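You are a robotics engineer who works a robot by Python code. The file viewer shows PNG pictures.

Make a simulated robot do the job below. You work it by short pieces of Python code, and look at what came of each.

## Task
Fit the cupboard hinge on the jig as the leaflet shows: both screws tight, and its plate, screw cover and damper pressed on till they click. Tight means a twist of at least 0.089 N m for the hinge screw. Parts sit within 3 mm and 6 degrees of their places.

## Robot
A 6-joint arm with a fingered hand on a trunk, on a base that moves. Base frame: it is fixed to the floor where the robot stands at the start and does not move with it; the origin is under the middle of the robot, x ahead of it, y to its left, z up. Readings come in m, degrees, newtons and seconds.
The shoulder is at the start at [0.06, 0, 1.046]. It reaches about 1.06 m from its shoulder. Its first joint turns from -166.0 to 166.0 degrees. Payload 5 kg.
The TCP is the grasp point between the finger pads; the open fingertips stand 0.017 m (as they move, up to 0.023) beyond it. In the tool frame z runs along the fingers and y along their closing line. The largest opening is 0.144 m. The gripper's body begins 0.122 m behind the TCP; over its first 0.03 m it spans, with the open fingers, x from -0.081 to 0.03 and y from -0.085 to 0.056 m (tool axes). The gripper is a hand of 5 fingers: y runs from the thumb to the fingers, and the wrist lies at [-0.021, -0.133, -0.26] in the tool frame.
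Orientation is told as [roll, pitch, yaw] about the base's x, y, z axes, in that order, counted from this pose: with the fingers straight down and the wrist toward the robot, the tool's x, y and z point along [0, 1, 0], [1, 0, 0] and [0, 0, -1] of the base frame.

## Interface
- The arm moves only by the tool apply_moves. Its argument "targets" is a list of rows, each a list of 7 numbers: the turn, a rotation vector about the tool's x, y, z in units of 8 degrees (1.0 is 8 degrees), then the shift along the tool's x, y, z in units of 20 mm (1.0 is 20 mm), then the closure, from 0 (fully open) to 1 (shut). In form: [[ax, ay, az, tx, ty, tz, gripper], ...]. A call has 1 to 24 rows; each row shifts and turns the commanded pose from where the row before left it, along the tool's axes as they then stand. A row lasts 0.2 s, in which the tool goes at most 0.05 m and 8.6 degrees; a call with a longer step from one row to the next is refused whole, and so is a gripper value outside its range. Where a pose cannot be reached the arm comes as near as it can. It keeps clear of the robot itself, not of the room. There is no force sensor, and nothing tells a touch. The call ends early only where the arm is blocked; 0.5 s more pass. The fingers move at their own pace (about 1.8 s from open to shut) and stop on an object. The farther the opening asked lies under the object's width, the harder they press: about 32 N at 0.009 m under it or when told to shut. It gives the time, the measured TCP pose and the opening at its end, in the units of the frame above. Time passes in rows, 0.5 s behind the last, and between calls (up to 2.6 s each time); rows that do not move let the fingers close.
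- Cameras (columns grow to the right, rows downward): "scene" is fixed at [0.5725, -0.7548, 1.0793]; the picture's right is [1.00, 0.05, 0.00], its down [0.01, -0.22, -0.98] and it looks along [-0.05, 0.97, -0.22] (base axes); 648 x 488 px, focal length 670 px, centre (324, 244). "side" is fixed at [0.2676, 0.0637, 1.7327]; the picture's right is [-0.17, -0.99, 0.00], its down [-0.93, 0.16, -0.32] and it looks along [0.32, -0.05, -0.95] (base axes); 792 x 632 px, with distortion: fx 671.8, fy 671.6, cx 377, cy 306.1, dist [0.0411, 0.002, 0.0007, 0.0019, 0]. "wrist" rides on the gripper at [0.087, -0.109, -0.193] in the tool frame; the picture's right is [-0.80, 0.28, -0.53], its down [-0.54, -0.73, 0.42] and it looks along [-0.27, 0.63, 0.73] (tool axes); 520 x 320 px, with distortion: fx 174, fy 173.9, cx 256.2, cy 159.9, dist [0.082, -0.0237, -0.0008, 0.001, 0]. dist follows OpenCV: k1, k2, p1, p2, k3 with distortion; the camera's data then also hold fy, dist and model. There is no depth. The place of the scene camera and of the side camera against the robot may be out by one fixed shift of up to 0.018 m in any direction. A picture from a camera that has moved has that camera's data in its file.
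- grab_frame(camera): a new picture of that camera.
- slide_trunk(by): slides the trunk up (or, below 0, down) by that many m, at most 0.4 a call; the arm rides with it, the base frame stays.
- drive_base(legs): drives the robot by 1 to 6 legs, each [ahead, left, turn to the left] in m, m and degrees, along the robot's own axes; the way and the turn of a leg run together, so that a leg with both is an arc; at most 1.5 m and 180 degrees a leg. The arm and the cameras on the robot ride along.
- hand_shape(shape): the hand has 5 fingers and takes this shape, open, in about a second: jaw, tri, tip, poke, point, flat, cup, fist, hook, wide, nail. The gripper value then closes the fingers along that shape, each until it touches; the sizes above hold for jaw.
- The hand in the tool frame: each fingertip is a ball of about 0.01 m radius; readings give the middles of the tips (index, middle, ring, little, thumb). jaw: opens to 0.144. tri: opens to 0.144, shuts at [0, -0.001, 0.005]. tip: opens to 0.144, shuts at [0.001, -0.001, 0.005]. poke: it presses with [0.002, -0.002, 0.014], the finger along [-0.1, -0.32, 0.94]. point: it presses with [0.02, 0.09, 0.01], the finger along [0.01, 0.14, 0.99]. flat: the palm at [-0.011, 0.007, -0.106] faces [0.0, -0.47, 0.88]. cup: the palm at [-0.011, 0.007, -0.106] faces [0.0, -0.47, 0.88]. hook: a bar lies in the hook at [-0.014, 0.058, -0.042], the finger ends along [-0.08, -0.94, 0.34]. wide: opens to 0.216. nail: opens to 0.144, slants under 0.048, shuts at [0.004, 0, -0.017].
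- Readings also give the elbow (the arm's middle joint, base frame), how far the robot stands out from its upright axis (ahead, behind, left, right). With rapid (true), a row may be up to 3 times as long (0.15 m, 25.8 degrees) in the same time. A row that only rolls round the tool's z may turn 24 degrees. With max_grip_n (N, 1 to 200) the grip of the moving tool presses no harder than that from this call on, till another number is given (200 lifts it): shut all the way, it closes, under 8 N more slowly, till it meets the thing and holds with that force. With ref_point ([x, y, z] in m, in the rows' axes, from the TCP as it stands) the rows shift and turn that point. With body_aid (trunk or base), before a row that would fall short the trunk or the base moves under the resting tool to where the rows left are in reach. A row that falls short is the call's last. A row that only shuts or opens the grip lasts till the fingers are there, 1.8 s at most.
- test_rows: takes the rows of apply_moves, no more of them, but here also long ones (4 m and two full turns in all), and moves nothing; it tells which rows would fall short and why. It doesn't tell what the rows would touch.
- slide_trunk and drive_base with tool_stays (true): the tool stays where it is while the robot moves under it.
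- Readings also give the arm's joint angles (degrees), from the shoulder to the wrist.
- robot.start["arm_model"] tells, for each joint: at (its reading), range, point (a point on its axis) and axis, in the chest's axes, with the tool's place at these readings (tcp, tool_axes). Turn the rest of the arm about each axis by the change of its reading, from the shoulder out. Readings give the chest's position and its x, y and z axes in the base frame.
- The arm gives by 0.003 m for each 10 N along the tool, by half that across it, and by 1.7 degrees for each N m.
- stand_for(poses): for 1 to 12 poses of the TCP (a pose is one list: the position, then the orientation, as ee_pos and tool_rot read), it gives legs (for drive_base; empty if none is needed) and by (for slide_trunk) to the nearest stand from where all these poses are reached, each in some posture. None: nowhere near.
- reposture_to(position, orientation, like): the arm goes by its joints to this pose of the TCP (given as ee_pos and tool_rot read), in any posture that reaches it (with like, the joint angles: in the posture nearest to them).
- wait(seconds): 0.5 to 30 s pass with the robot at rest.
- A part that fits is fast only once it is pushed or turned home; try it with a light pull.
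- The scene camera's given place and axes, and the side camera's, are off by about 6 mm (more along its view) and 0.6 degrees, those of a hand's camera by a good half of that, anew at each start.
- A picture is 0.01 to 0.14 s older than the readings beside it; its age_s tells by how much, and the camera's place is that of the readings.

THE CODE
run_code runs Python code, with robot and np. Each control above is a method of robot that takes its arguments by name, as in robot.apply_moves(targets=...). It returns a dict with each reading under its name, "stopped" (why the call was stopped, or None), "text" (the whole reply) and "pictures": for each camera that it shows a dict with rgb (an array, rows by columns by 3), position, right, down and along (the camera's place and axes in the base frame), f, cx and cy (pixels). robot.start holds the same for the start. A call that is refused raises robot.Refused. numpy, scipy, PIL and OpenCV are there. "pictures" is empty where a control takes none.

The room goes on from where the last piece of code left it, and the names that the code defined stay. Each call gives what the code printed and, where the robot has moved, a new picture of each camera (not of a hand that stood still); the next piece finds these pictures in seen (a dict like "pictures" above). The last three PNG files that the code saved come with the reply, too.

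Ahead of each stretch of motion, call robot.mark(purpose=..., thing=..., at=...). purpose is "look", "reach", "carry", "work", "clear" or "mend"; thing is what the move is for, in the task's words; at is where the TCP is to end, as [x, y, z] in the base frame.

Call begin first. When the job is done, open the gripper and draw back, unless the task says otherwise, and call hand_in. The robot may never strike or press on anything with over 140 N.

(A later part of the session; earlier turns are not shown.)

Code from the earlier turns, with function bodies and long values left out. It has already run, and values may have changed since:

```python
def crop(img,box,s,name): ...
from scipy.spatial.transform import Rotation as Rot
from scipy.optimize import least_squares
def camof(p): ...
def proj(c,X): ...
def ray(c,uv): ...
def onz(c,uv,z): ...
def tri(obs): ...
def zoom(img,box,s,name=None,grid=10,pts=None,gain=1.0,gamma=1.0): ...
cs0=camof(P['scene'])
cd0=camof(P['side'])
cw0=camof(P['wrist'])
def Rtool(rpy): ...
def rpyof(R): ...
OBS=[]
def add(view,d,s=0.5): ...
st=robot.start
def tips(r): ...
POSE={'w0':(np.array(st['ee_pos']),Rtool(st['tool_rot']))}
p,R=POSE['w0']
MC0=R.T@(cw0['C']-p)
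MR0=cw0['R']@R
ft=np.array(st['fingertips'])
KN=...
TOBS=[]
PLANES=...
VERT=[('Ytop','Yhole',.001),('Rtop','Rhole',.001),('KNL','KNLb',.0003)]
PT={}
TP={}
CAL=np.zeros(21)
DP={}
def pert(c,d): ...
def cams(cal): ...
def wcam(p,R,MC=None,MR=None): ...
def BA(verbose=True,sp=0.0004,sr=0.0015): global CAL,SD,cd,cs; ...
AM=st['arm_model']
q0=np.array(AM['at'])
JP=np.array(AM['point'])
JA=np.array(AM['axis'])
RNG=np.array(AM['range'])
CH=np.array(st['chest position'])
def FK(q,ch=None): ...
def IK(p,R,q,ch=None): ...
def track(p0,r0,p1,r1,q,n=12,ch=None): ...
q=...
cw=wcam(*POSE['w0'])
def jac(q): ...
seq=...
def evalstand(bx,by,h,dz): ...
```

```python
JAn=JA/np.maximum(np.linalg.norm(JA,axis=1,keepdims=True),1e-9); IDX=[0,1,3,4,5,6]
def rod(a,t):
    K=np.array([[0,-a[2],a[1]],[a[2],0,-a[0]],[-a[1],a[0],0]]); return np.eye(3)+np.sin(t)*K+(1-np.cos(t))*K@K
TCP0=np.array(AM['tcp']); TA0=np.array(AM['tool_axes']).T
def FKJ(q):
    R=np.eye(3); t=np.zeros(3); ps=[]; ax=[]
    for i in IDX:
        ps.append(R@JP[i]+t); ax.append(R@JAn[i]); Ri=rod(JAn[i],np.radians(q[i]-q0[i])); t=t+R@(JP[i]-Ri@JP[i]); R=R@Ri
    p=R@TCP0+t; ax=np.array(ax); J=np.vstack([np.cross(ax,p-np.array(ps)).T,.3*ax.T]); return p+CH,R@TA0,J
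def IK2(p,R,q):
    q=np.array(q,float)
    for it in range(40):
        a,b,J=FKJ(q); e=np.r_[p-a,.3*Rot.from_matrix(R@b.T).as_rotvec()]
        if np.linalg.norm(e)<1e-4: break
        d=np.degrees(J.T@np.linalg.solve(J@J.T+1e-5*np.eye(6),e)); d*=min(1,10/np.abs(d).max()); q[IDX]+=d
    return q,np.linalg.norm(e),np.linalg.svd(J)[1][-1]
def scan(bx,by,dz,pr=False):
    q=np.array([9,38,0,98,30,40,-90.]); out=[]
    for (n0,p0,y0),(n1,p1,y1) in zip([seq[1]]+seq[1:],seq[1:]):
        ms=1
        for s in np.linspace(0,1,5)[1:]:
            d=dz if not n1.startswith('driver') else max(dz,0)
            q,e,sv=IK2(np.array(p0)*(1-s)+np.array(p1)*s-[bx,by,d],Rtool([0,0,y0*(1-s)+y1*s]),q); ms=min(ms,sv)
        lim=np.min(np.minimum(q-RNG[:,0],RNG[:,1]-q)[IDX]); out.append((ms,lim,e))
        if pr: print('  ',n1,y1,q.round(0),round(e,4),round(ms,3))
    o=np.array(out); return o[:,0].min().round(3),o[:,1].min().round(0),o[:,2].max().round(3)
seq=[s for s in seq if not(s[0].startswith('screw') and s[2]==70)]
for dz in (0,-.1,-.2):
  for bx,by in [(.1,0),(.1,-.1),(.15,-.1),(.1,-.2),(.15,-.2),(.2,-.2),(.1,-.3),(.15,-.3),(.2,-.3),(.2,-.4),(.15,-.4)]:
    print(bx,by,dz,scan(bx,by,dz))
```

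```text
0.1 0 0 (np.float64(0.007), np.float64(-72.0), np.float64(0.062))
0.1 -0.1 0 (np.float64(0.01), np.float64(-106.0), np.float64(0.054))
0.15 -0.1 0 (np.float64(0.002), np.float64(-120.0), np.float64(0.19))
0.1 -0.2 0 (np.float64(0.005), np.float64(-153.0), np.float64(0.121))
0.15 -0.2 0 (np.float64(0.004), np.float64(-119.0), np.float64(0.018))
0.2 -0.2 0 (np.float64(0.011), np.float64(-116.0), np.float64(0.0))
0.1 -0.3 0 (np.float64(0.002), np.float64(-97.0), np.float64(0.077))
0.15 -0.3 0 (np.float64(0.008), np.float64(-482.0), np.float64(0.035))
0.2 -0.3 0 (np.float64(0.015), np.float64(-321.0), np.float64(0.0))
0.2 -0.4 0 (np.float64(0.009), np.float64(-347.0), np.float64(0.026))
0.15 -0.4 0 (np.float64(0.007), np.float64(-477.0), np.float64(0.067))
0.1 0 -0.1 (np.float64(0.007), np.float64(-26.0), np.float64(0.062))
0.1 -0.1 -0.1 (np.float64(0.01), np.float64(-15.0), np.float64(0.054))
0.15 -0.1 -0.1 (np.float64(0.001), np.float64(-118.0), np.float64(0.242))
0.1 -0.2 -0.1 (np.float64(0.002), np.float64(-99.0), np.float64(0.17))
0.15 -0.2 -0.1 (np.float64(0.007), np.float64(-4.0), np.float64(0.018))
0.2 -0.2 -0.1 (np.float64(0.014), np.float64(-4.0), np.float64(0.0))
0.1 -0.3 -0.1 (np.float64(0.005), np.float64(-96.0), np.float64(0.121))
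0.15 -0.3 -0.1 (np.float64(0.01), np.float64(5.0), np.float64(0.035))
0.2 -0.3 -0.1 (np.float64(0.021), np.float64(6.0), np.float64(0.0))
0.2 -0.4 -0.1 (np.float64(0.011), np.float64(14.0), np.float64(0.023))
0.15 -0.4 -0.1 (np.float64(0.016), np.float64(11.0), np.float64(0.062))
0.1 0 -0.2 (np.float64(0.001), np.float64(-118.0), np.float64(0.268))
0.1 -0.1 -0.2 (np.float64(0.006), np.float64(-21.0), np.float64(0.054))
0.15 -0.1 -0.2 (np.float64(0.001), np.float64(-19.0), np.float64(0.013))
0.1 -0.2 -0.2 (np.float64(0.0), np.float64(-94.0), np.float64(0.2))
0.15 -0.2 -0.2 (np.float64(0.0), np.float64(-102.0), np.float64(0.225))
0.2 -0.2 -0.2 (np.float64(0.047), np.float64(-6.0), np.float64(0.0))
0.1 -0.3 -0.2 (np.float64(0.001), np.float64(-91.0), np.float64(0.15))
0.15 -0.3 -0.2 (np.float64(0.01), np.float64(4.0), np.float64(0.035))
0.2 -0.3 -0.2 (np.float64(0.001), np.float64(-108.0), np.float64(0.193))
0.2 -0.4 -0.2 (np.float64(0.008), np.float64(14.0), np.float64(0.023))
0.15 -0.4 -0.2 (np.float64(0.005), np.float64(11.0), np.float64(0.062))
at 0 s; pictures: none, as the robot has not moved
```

```python
for a in [(.18,-.28,-.15),(.16,-.22,-.18),(.2,-.25,-.2)]:
    print(a); print(scan(*a,pr=True))
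print(tri([(cd,(548,592)),(cs,(85,250))]))
```

```text
(0.18, -0.28, -0.15)
   plate 25 [-27.   5.   0. 122.  -8.  18.  -0.] 0.0 0.037
   plate set 21 [-65.  21.   0.  98. -52.  47.  58.] 0.0001 0.045
   hinge 115 [ -23.   19.    0.  103.   19.   79. -134.] 0.0 0.052
   hinge set 111 [ -48.   25.    0.   92.   26.   61. -103.] 0.0 0.104
   screw 115 [  -9.   32.    0.   88.   10.   90. -147.] 0.0 0.108
   screw set 111 [ -53.   22.    0.   99.   30.   55. -100.] 0.0 0.101
   driver 118 [ -15.   62.    0.   32.   -2.  116. -142.] 0.0 0.036
   driver up 118 [ -15.   67.    0.   13.  -12.  134. -144.] 0.0067 0.003
   drive 111 [-53.  15.   0.  83.  13.  77. -90.] 0.0 0.035
   cover 60 [-14.  -1.   0. 130.  41.  39. -95.] 0.0 0.076
   cover set 21 [-72.  13.   0. 110. -58.  48.  69.] 0.0 0.035
   damper 136 [  -9.   26.    0.   94.   -4.  104. -168.] 0.0 0.039
   damper set 111 [ -47.   30.    0.   83.   22.   66. -102.] 0.0 0.1
(np.float64(0.003), np.float64(4.0), np.float64(0.007))
(0.16, -0.22, -0.18)
   plate 25 [-18.   2.   0. 121.   6.  24. -23.] 0.0 0.047
   plate set 21 [-60.  12.   0. 105. -49.  45.  52.] 0.0 0.048
   hinge 115 [ -16.   17.    0.  101.   13.   87. -140.] 0.0 0.055
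   hinge set 111 [ -43.   19.    0.   96.   24.   67. -108.] 0.0 0.112
   screw 115 [  -3.   32.    0.   83.    4.   99. -152.] 0.0 0.103
   screw set 111 [ -47.   15.    0.  104.   27.   60. -105.] 0.0 0.111
   driver 118 [ -10.   66.    0.   26.   -8.  124. -149.] 0.0 0.024
   driver up 118 [ -10.   65.    0.   17.  -13.  135. -150.] 0.0115 0.008
   drive 111 [-47.   9.   0.  86.  11.  83. -96.] 0.0 0.002
   cover 60 [  -5.   -2.    0.  127.   34.   49. -100.] 0.0 0.095
   cover set 21 [-67.   3.   0. 117. -55.  46.  63.] 0.0 0.042
   damper 136 [  -3.   26.    0.   89.  -11.  113. -176.] 0.0 0.046
   damper set 111 [ -41.   24.    0.   87.   20.   72. -107.] 0.0 0.106
(np.float64(0.002), np.float64(-4.0), np.float64(0.012))
(0.2, -0.25, -0.2)
   plate 25 [-24.  -4.   0. 124.  -5.  26.  -9.] 0.0 0.05
   plate set 21 [-66.  12.   0. 102. -51.  51.  53.] 0.0 0.056
   hinge 115 [ -20.   11.    0.  105.   14.   85. -135.] 0.0 0.062
   hinge set 111 [ -48.   17.    0.   96.   23.   65. -101.] 0.0 0.111
   screw 115 [  -7.   25.    0.   90.    6.   96. -149.] 0.0 0.111
   screw set 111 [-53.  14.   0. 103.  26.  58. -98.] 0.0 0.109
   driver 118 [ -13.   53.    0.   48.    0.  109. -144.] 0.0 0.061
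   driver up 118 [ -13.   53.    0.   38.   -6.  122. -145.] 0.0 0.044
   drive 111 [-53.   9.   0.  84.  10.  82. -89.] 0.0 0.035
   cover 60 [-10.  -9.   0. 131.  31.  48. -91.] 0.0 0.089
   cover set 21 [-73.   4.   0. 113. -56.  53.  63.] 0.0 0.049
   damper 136 [  -6.   19.    0.   96.   -9.  111. -172.] 0.0 0.052
   damper set 111 [ -46.   22.    0.   88.   20.   70. -101.] 0.0 0.106
(np.float64(0.035), np.float64(0.0), np.float64(0.0))
(array([ 0.2353, -0.0805,  0.9275]), [array([-28.9776, -44.5049]), array([-52.6581,  -4.5792])])
at 0 s; pictures: none, as the robot has not moved
```

```python
LOG=[]
def show(r):
    print({k:r[k] for k in ('time','ee_pos','tool_rot','opening','joint angles','stopped') if k in r})
th=np.radians(25); V=np.array([[np.sin(th),-(1-np.cos(th))],[1-np.cos(th),np.sin(th)]])/th
v=np.linalg.solve(V,[0.2,-0.27]); print(v)
robot.mark(purpose='reach',thing='hinge plate',at=[0.726,-0.017,0.768])
r=robot.drive_base(legs=[[float(v[0]),float(v[1]),25.0]]); print(r['text'])
```

```text
[ 0.1379 -0.3093]
time: 2.3
ee_pos: [0.6978, -0.383, 1.0045]
tool_rot: [0.0, 0.1, 25.1]
opening: 0.1437
shape: jaw
fingertips: [[0.0091, 0.0812, 0.0045], [-0.0159, 0.0819, 0.0058], [-0.0384, 0.0826, 0.0004], [-0.0613, 0.0799, -0.0265], [-0.0006, -0.083, 0.0027]]
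joint angles: [58.0, -5.1, 0.0, 119.9, 24.6, 60.1, -96.3]
elbow: [0.2606, -0.2465, 1.4039]
trunk travel left (down, up): [-0.455, 0.135]
robot x, y, heading: [0.1979, -0.2671, 25.1]
stands out: [0.511, 0.319, 0.319, 0.403]
chest position: [0.2003, -0.2704, 1.0443]
chest axes: [[0.9053, 0.4247, -0.0001], [-0.4247, 0.9053, 0.0], [0.0001, 0.0, 1.0]]
at 2 s; pictures: scene, wrist, side
```

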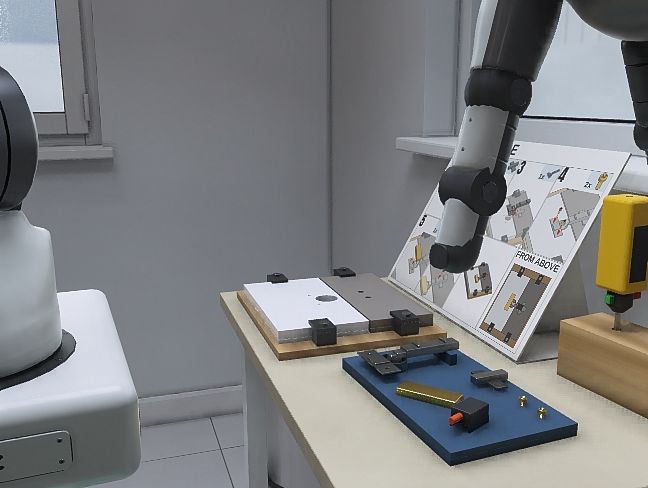

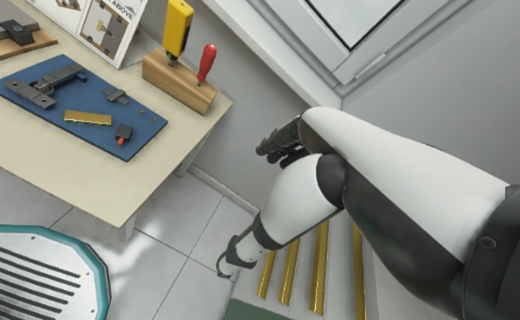

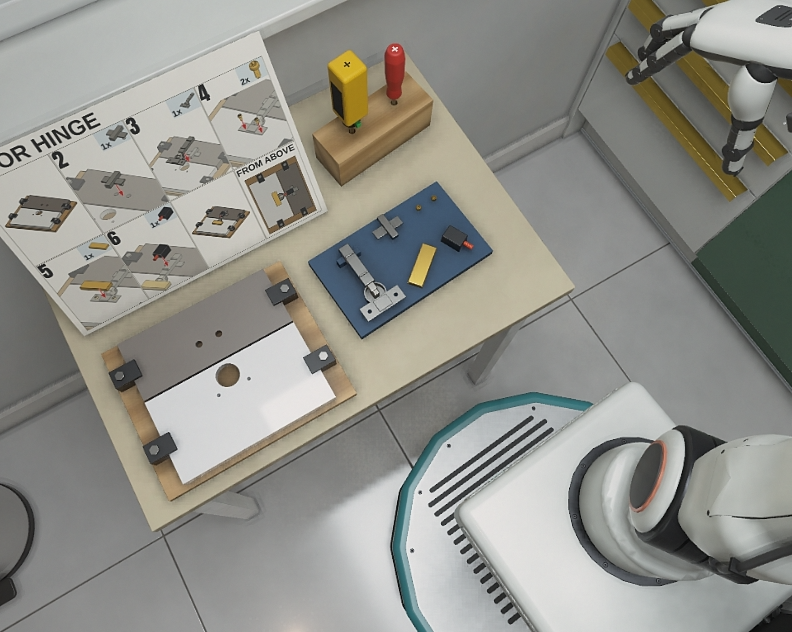

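```python
SNAP={}
def snap(key,r,n=3,camsel=('scene','side','wrist')):
    d={'r':r}
    for c in camsel:
        fs=[robot.grab_frame(camera=c) for i in range(n)]
        ims=np.array([f['pictures'][c]['rgb'] for f in fs],float)
        d[c]=np.median(ims,0) if n>2 else ims.mean(0); d[c+'_p']=fs[-1]['pictures'][c]; d['g']=fs[-1]
    SNAP[key]=d; return d
d=snap('w1',r)
print(d['g'].keys()); show(d['g'])
p,R=np.array(r['ee_pos']),Rtool(r['tool_rot']); c=camof(d['wrist_p'])
print(R.T@(c['C']-p),MC0); print(np.degrees(Rot.from_matrix((c['R']@R)@MR0.T).as_rotvec()))
POSE['w1']=(p,R)
zoom(d['wrist'],(0,0,240,180),6,'a.png',pts=proj(wcam(p,R),np.array(list(PT.values()))))
zoom(d['scene'],(410,200,510,290),10,'b.png',pts=proj(cs,tips(r)),gamma=0.7)
zoom(d['side'],(610,30,792,190),7,'c.png',pts=proj(cd,tips(r)),gamma=0.8)
```

```text
dict_keys(['stopped', 'text', 'taken', 'pictures'])
{'stopped': None}
[ 0.0883 -0.1103 -0.194 ] [ 0.0888 -0.1103 -0.194 ]
[ 0.0273  0.0807 -0.0274]
at 2 s; pictures: a.png, b.png, c.png
```

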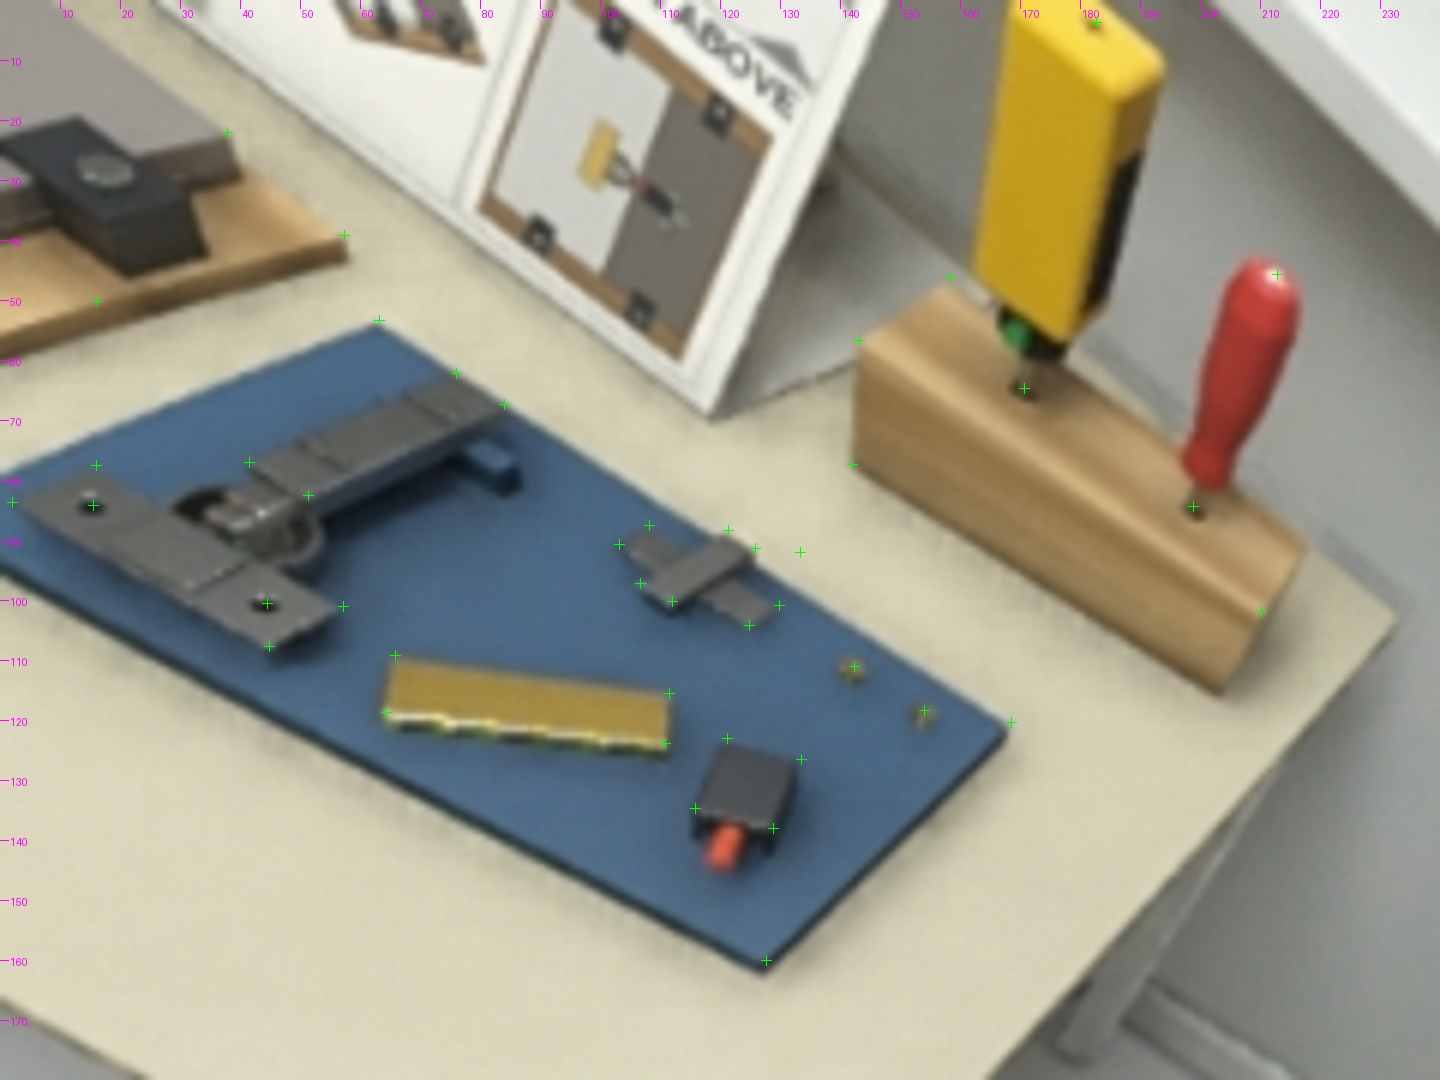

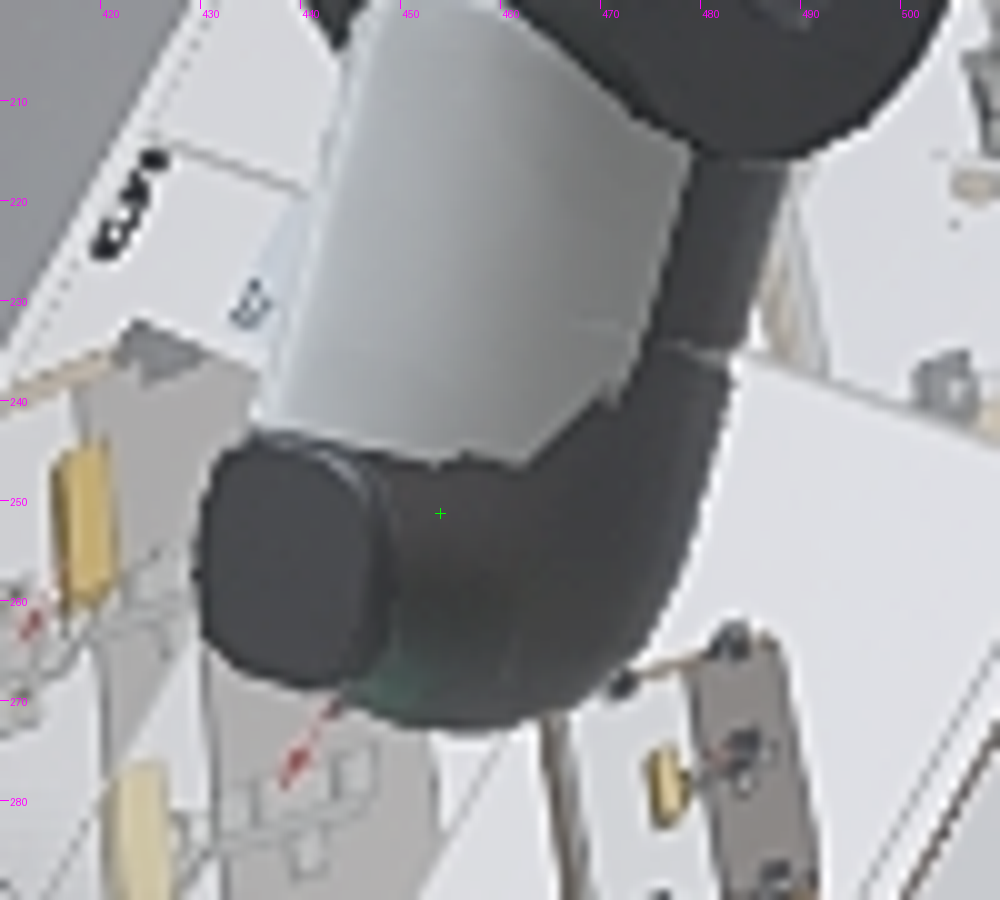

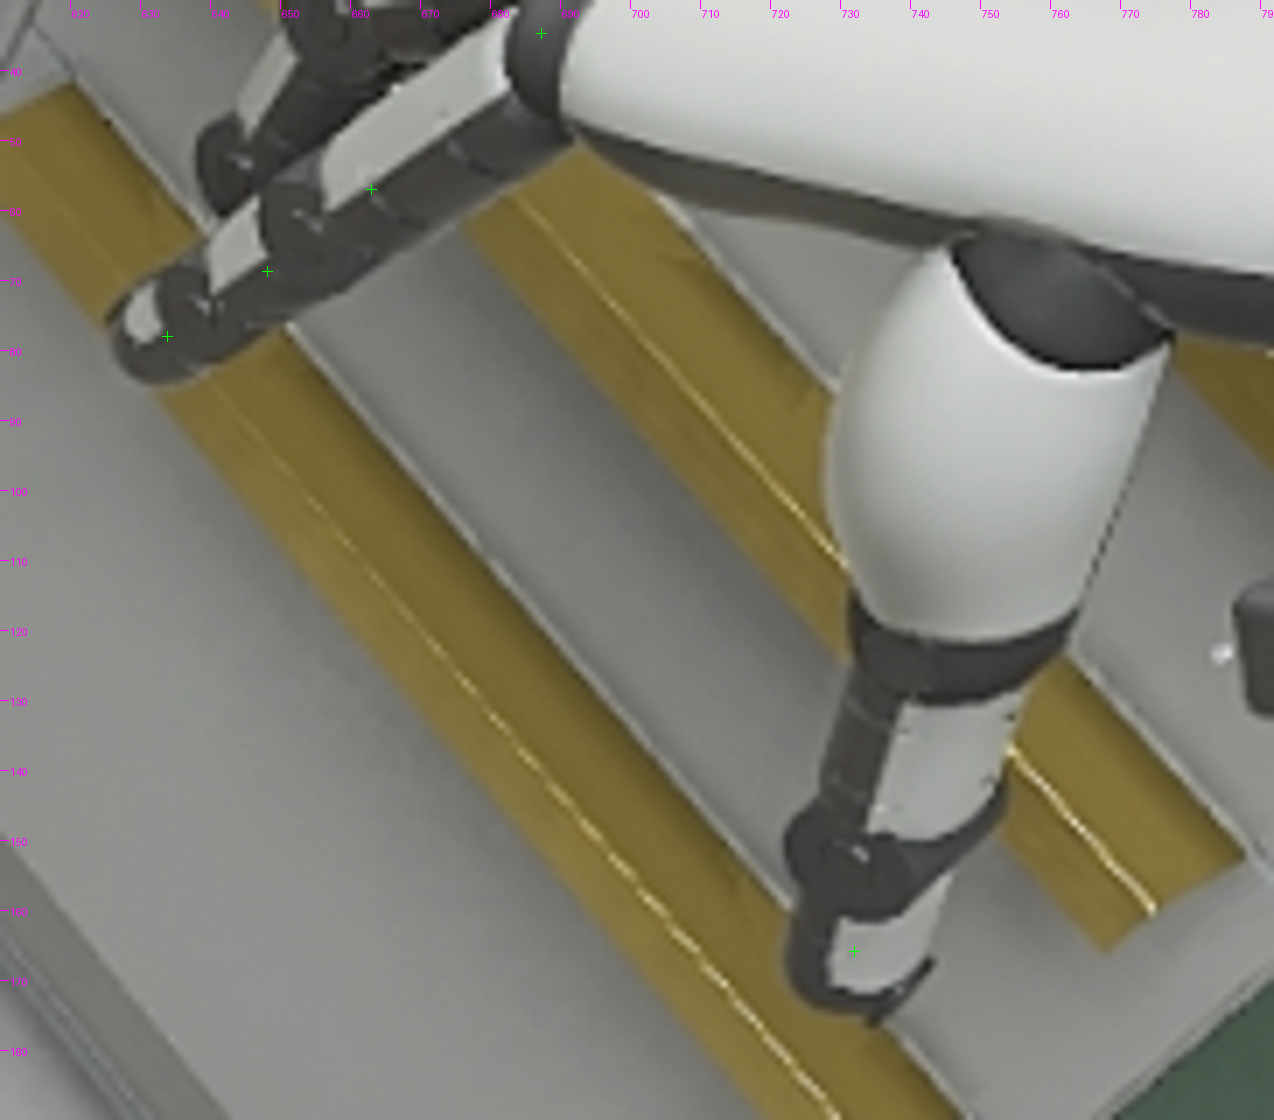

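```python
def Z(box,s,d): return {k:(box[0]+v[0]/s,box[1]+v[1]/s)+tuple(v[2:]) for k,v in d.items()}
add('w1',Z((0,0),6,dict(GFR=(226,134),BFR=(345,240),TFL=(378,322),TFR=(1010,728),TNR=(765,965),hHL=(92,506,.3),hHR=(265,604,.3),hNR=(268,648),hFR=(341,610),s1=(852,668),s2=(923,713),Yhole=(1025,391),Rhole=(1195,512),Ytop=(1094,25),Rtop=(1276,277),KNL=(860,343),KFL=(948,282),KNLb=(852,468),KNR=(1259,614),c4=(386,717),c1=(668,697),c2=(665,747),c3=(393,658))))
# cover names: keep them matched to the side picture
OBS[:]=[o for o in OBS if not(o[0]=='w1' and o[1] in('c1','c2','c3','c4'))]
add('w1',Z((0,0),6,dict(c3=(386,717),c1=(668,697),c2=(665,747),c4=(393,658))))
KN+=[('scene','w1',ft[4],456.5,250.8,1.5),('side','w1',ft[0],632.8,78,1),('side','w1',ft[4],731,166,1)]
BA()
for n in ('cup','PL','PR','TNL','pFL','pFR','pNL','pNR','s1'): print(n,PT[n],(SD[n]*1e3).round(1))
r=robot.slide_trunk(by=-0.15); show(r)
r=robot.hand_shape(shape='tip'); print(r['text'])
d=snap('w2',r)
```

```text
chi2 70.52379316580753 n 203
shift [ 2.6736  7.0753 -3.0043] scene [-0.6226  2.3709  0.9148] [-0.1637  0.1367 -0.3319] side [ 1.291  -0.6021 -1.6659] [-0.1937  0.2742  0.0873] wrist [-4.474  -0.6141 -0.4302] [ 0.2364  0.0628 -0.1526]
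cup [0.526  0.2517 0.771 ] [1.5 1.9 1.5]
PL [0.5795 0.2893 0.771 ] [1.6 2.  1.5]
PR [0.5909 0.2593 0.771 ] [1.6 1.9 1.5]
TNL [0.5556 0.0507 0.7535] [1.2 1.4 1.3]
pFL [ 0.7428 -0.0047  0.766 ] [1.3 1.4 1.3]
pFR [ 0.7473 -0.0147  0.766 ] [1.3 1.4 1.3]
pNL [ 0.7034 -0.0231  0.766 ] [1.2 1.3 1.3]
pNR [ 0.7083 -0.0327  0.766 ] [1.2 1.3 1.3]
s1 [ 0.751  -0.0729  0.7622] [1.2 1.2 1.4]
{'time': 4.7, 'ee_pos': [0.6985, -0.3837, 0.8552], 'tool_rot': [0.1, 0.1, 25.1], 'opening': 0.1437, 'joint angles': [58.0, -5.1, 0.0, 120.0, 24.7, 60.0, -96.4], 'stopped': None}
time: 5.6
ee_pos: [0.6984, -0.3839, 0.8551]
tool_rot: [0.0, 0.0, 25.0]
opening: 0.1403
shape: tip
fingertips: [[-0.0002, 0.0763, 0.0045], [-0.0129, -0.0035, -0.0615], [-0.0357, -0.0112, -0.0719], [-0.0523, -0.014, -0.0802], [-0.0006, -0.083, 0.0027]]
joint angles: [58.0, -5.2, 0.0, 120.1, 24.7, 59.9, -96.3]
elbow: [0.2601, -0.2475, 1.2534]
trunk travel left (down, up): [-0.305, 0.285]
robot x, y, heading: [0.198, -0.2671, 25.1]
stands out: [0.492, 0.319, 0.319, 0.404]
chest position: [0.2008, -0.2691, 0.8955]
chest axes: [[0.9055, 0.4243, -0.0002], [-0.4243, 0.9055, 0.0003], [0.0003, -0.0002, 1.0]]
at 6 s; pictures: scene, wrist, side
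```

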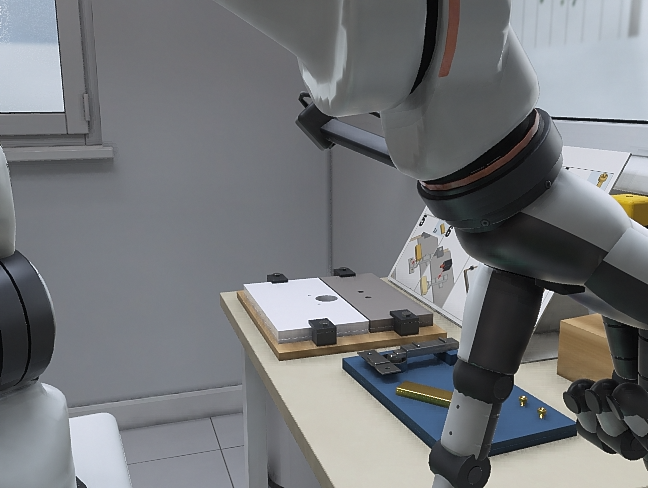

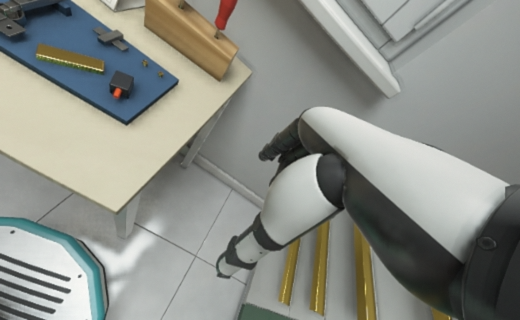

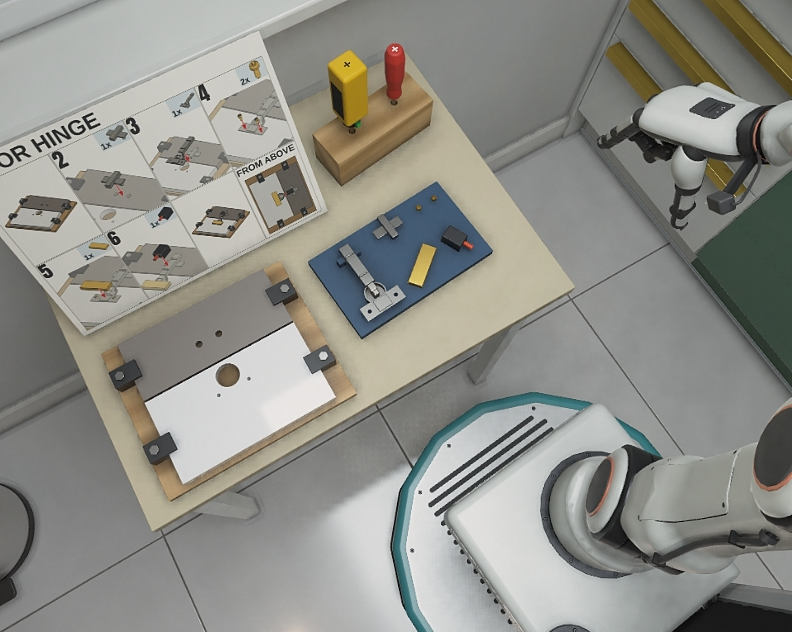

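```python
POSE['w2']=(np.array(r['ee_pos']),Rtool(r['tool_rot']))
CMD=[np.array([0.6984,-0.3836,0.855]),Rtool([0,0,25.07]),0.0]
def rows_from(poses,start=None):
    p,R=(start or CMD)[:2]; rows=[]
    for p1,R1,g in poses:
        rv=np.degrees(Rot.from_matrix(R.T@R1).as_rotvec())/8; t=R.T@(p1-p)/0.02
        rows.append([float(x) for x in np.r_[rv,t,g]]); p,R=p1,R1
    return rows
def seg(p0,R0_,g0,p1,R1,g1,n,ease=True):
    rv=Rot.from_matrix(R0_.T@R1).as_rotvec(); out=[]
    for i in range(1,n+1):
        s=i/n; e=(0.5*s+0.5*(3*s*s-2*s**3)) if ease else s
        out.append((p0+(p1-p0)*e,R0_@Rot.from_rotvec(rv*e).as_matrix(),g0+(g1-g0)*min(1,s*1.3)))
    return out
def curve(wps,yaw=None,g=None,v=0.035,w=6.5,R1=None,rot_span=(0,1),g_span=(0,.7),start=None):
    # smooth path through corner-rounded waypoints
    st_=start or CMD
    pts=[st_[0]]+[np.array(x,float) for x in wps]
    for it in range(3):
        if len(pts)<3: break
        q=[pts[0]]
        for i in range(len(pts)-1):
            a,b=pts[i],pts[i+1]; L=np.linalg.norm(b-a); c=min(.25,.03/max(L,1e-9))
            if i>0: q.append(a+(b-a)*c)
            if i<len(pts)-2: q.append(b-(b-a)*c)
        pts=q+[pts[-1]]
    pts=np.array(pts); S=np.r_[0,np.cumsum(np.linalg.norm(np.diff(pts,axis=0),axis=1))]
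    if R1 is None: R1=st_[1] if yaw is None else Rtool([0,0,yaw])
    rv=Rot.from_matrix(st_[1].T@R1).as_rotvec(); g=st_[2] if g is None else g
    n=int(max(1,np.ceil(S[-1]/v),np.ceil(np.degrees(np.linalg.norm(rv))/w/(rot_span[1]-rot_span[0])))); out=[]
    for i in range(1,n+1):
        s=i/n; e=0.5*s+0.5*(3*s*s-2*s**3)
        p=np.array([np.interp(e*S[-1],S,pts[:,k]) for k in range(3)])
        er=np.clip((e-rot_span[0])/(rot_span[1]-rot_span[0]),0,1); eg=np.clip((s-g_span[0])/(g_span[1]-g_span[0]),0,1)
        out.append((p,st_[1]@Rot.from_rotvec(rv*er).as_matrix(),st_[2]+(g-st_[2])*eg))
    return out
LAST=[r]
def run(poses,**kw):
    for i in range(0,len(poses),24):
        ch=poses[i:i+24]; r=robot.apply_moves(targets=rows_from(ch),**kw)
        CMD[:]=[ch[-1][0].copy(),ch[-1][1].copy(),ch[-1][2]]; LAST[0]=r
        e=(np.array(r['ee_pos'])-CMD[0])*1e3; LOG.append((CMD[0].copy(),rpyof(CMD[1]),r['ee_pos'],r['tool_rot']))
        print('t',r['time'],'pos',r['ee_pos'],'rot',r['tool_rot'],'err mm',e.round(1),'open',r['opening'],'q',r['joint angles'],'stop',r['stopped'])
        if r['stopped']: print(r['text']); break
    return r
def test(poses):
    t=robot.test_rows(targets=rows_from(poses[:24])); print(t['text'])
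def simq(poses,r=None):
    r=r or LAST[0]; q=np.array(r['joint angles']); A=np.array(r['chest axes']).T; c=np.array(r['chest position']); ms=1; mx=0
    for p,R,g in poses:
        q1,e,sv=IK2(A.T@(p-c)+CH,A.T@R,q); mx=max(mx,np.abs(q1-q).max()); q=q1; ms=min(ms,sv)
    print('end q',q.round(0),'minsv',round(ms,3),'max dq',round(mx,1),'e',round(e,4))
pc=np.mean([PT[n] for n in('pFL','pFR','pNL','pNR')],0); print(pc)
ps=curve([[0.715,-0.12,0.84],[pc[0],pc[1],0.80]],yaw=25,g=0.5)
test(ps); simq(ps)
r=run(ps); print(r['fingertips']); d=snap('w3',r)
```

```text
[ 0.7254 -0.0188  0.766 ]
every row is in reach
fingertips at the last pose, as now bent (base frame): [[0.793, 0.014, 0.795], [0.727, -0.032, 0.861], [0.73, -0.055, 0.872], [0.734, -0.071, 0.88], [0.649, -0.053, 0.797]]
end q [  3.  -3.   0. 126.  -2.  23. -12.] minsv 0.045 max dq 10.8 e 0.0
t 8.3 pos [0.7244, -0.0178, 0.7999] rot [-0.2, 0.2, 25.1] err mm [-1.   1.  -0.1] open 0.0697 q [2.5, -2.3, 0.0, 125.5, -2.0, 23.3, -11.6] stop None
[[-0.0001, 0.0461, 0.0054], [-0.0129, -0.0053, -0.0674], [-0.0351, -0.0104, -0.0779], [-0.051, -0.0115, -0.0871], [-0.0001, -0.0477, 0.0047]]
at 8 s; pictures: scene, wrist, side
```

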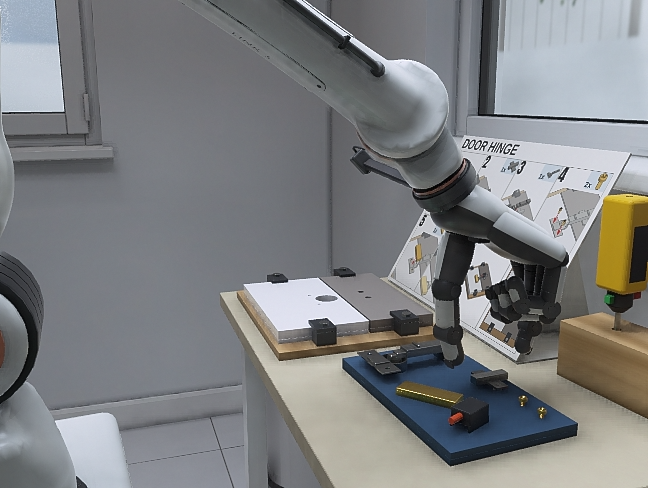

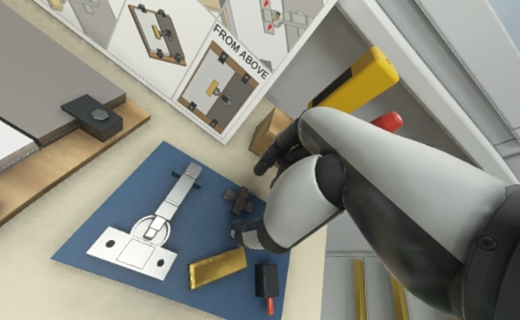

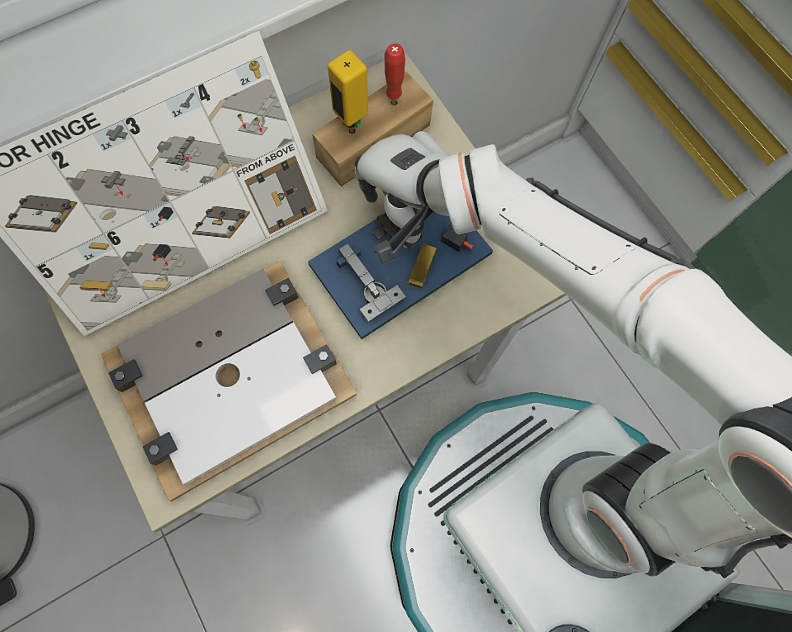

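```python
def posefrom(d):
    r=d['r']; c=camof(d['wrist_p']); R=c['R'].T@MR0; return np.array(r['ee_pos']),Rtool(r['tool_rot'])
POSE['w3']=posefrom(d); allp=np.array(list(PT.values()))
zoom(d['wrist'],(40,90,200,300),6,'a.png',pts=proj(wcam(*POSE['w3']),allp))
zoom(d['wrist'],(180,130,310,320),7,'b.png',pts=proj(wcam(*POSE['w3']),np.r_[allp,tips(r)]),gamma=.75)
zoom(SNAP['w2']['wrist'],(0,0,250,140),6,'c.png',pts=proj(wcam(*POSE['w2']),allp))
```

```text
at 8 s; pictures: a.png, b.png, c.png
```

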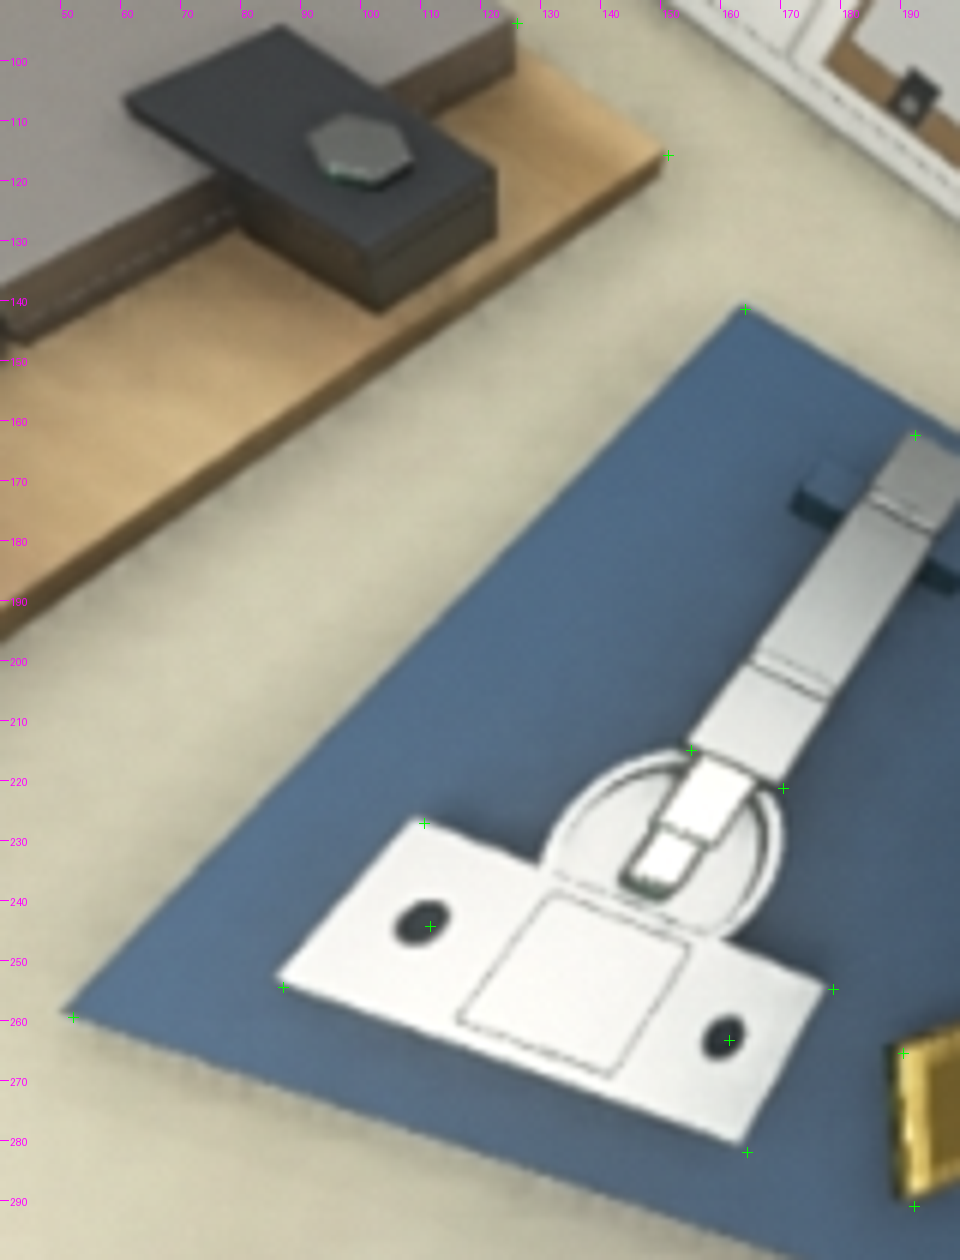

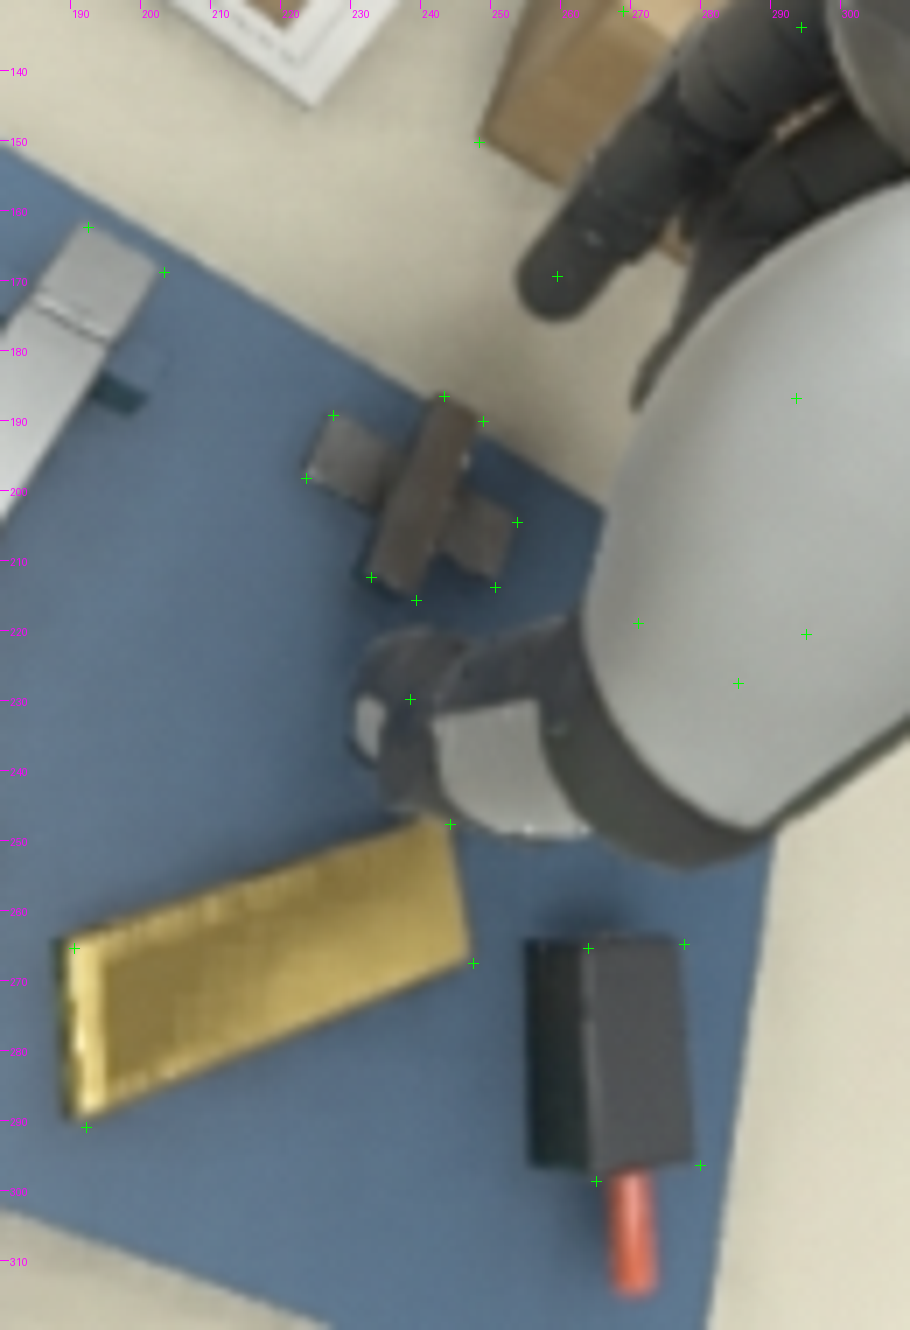

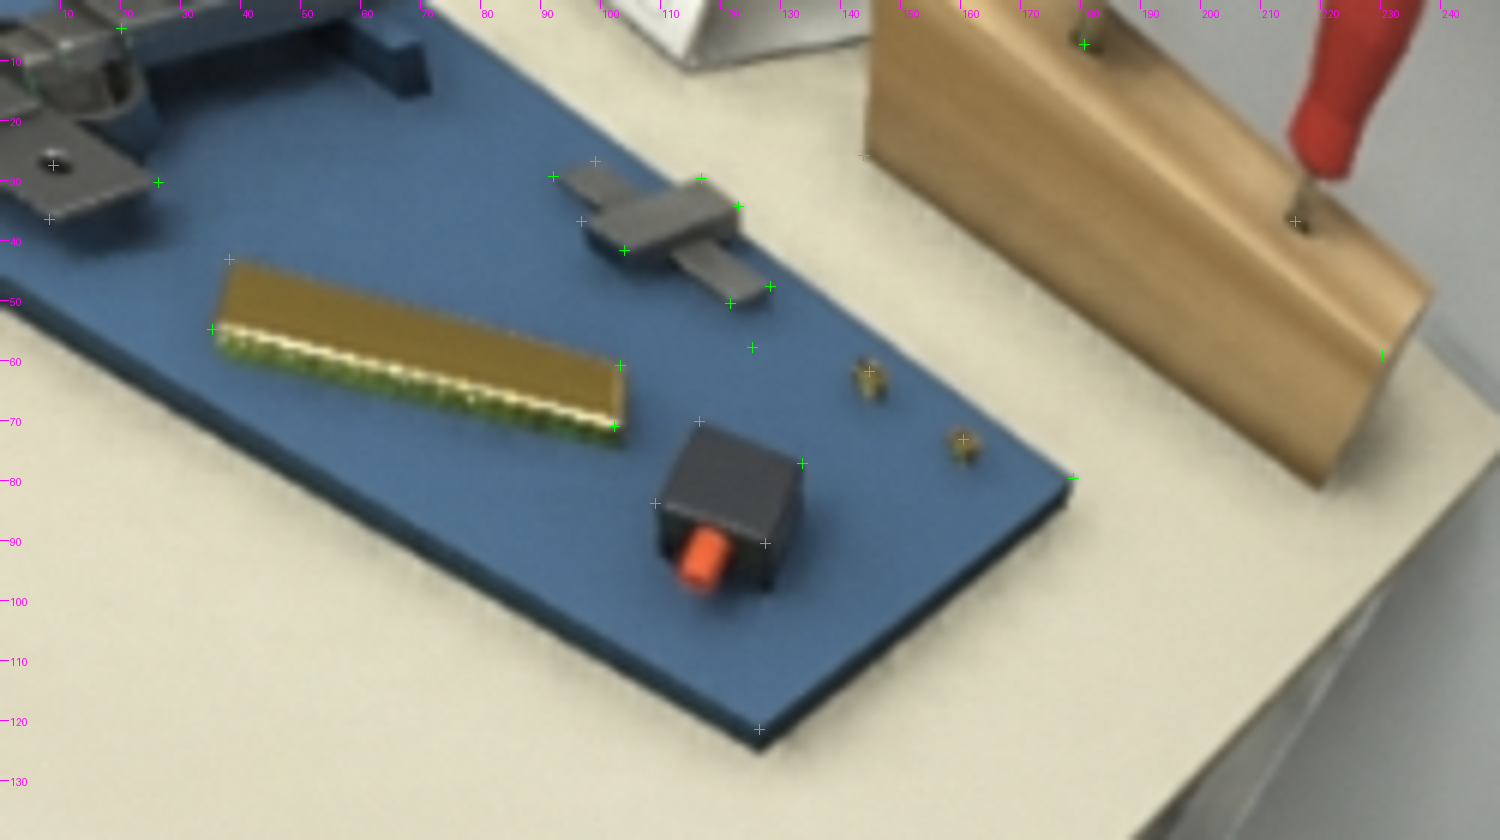

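```python
add('w3',Z((40,90),6,dict(GFR=(515,20),BFR=(663,153),TFL=(744,302,.3),TNL=(60,1011,.3),hFL=(414,815,.4),hNL=(275,976,.3),hNR=(741,1145,.3),hFR=(828,985,.3),hHL=(421,923,.2),hHR=(723,1038,.2),aFL=(910,430),aNL=(687,742),aNR=(778,785))))
add('w3',Z((180,130),7,dict(KNLb=(478,144),pFL=(436,394,.7),pFR=(478,415,.7),pNL=(367,574,.7),pNR=(412,595,.7),wLF=(331,413),wLN=(305,473),wRF=(514,518),wRN=(494,579),c4=(68,940),c3=(80,1117),c2=(471,955),d4=(582,938),d1=(679,936),d2=(695,1160),d3=(590,1172),aFR=(160,266))))
add('w2',Z((0,0),6,dict(hHR=(56,163),hNR=(55,219),hFR=(158,183),TFR=(1076,480),TNR=(760,735),s1=(870,373),s2=(964,440),Yhole=(1087,44),Rhole=(1298,224),KNLb=(866,153),d4=(700,423),d1=(803,464),d2=(767,542),d3=(657,502),wLF=(598,160),wLN=(556,177),wRF=(771,287),wRN=(732,304),pFL=(702,178),pFR=(738,206),pNR=(627,251),pNL=(584,222),c4=(233,258),c3=(214,328),c1=(624,364),c2=(620,426))))
f3=np.array(SNAP['w3']['r']['fingertips'])
KN+=[('wrist','w3',f3[0],180+556/7,130+279/7,.5)]
BA()
for n in ('cup','PL','PR','TNL','pFL','pFR','pNL','pNR','wLF','wLN','wRF','wRN','s1'): print(n,PT[n],(SD[n]*1e3).round(1))
print({k:(v[:3]*1e3).round(1) for k,v in DP.items()})
zoom(d['scene'],(425,300,555,400),10,'a.png',pts=proj(cs,tips(SNAP['w3']['r'])),gamma=.7)
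zoom(d['wrist'],(290,30,420,140),9,'b.png',gamma=.8)
```

```text
chi2 103.5669809940593 n 317
shift [ 2.2326  6.7058 -2.2635] scene [0.2577 1.7038 0.2016] [-0.1956  0.1844 -0.3081] side [ 0.3004 -0.0273 -0.7675] [-0.2195  0.3307  0.1225] wrist [-4.8308 -0.8088 -0.6771] [ 0.1625  0.1114 -0.1219]
cup [0.5255 0.2532 0.7708] [1.  1.  1.1]
PL [0.5791 0.2909 0.7708] [1.1 1.  1.1]
PR [0.5906 0.2608 0.7708] [1.  1.  1.1]
TNL [0.555  0.0519 0.7532] [0.7 0.7 0.9]
pFL [ 0.7429 -0.0035  0.7656] [0.8 0.8 0.9]
pFR [ 0.7475 -0.0134  0.7656] [0.8 0.8 0.9]
pNL [ 0.7035 -0.0222  0.7656] [0.8 0.7 0.9]
pNR [ 0.7085 -0.0318  0.7656] [0.8 0.7 0.9]
wLF [0.7217 0.0078 0.7593] [0.9 0.7 0.9]
wLN [0.7083 0.001  0.7593] [0.8 0.7 0.9]
wRF [ 0.7431 -0.0367  0.7593] [0.8 0.7 0.9]
wRN [ 0.7288 -0.043   0.7593] [0.8 0.7 0.9]
s1 [ 0.7512 -0.0719  0.7618] [0.8 0.8 0.9]
{'w0': array([-0.3, -0.1, -0. ]), 'w1': array([0.2, 0.1, 0.1]), 'w2': array([-0. ,  0.2,  0. ]), 'w3': array([ 0.1, -0.2, -0.1])}
at 8 s; pictures: a.png, b.png
```

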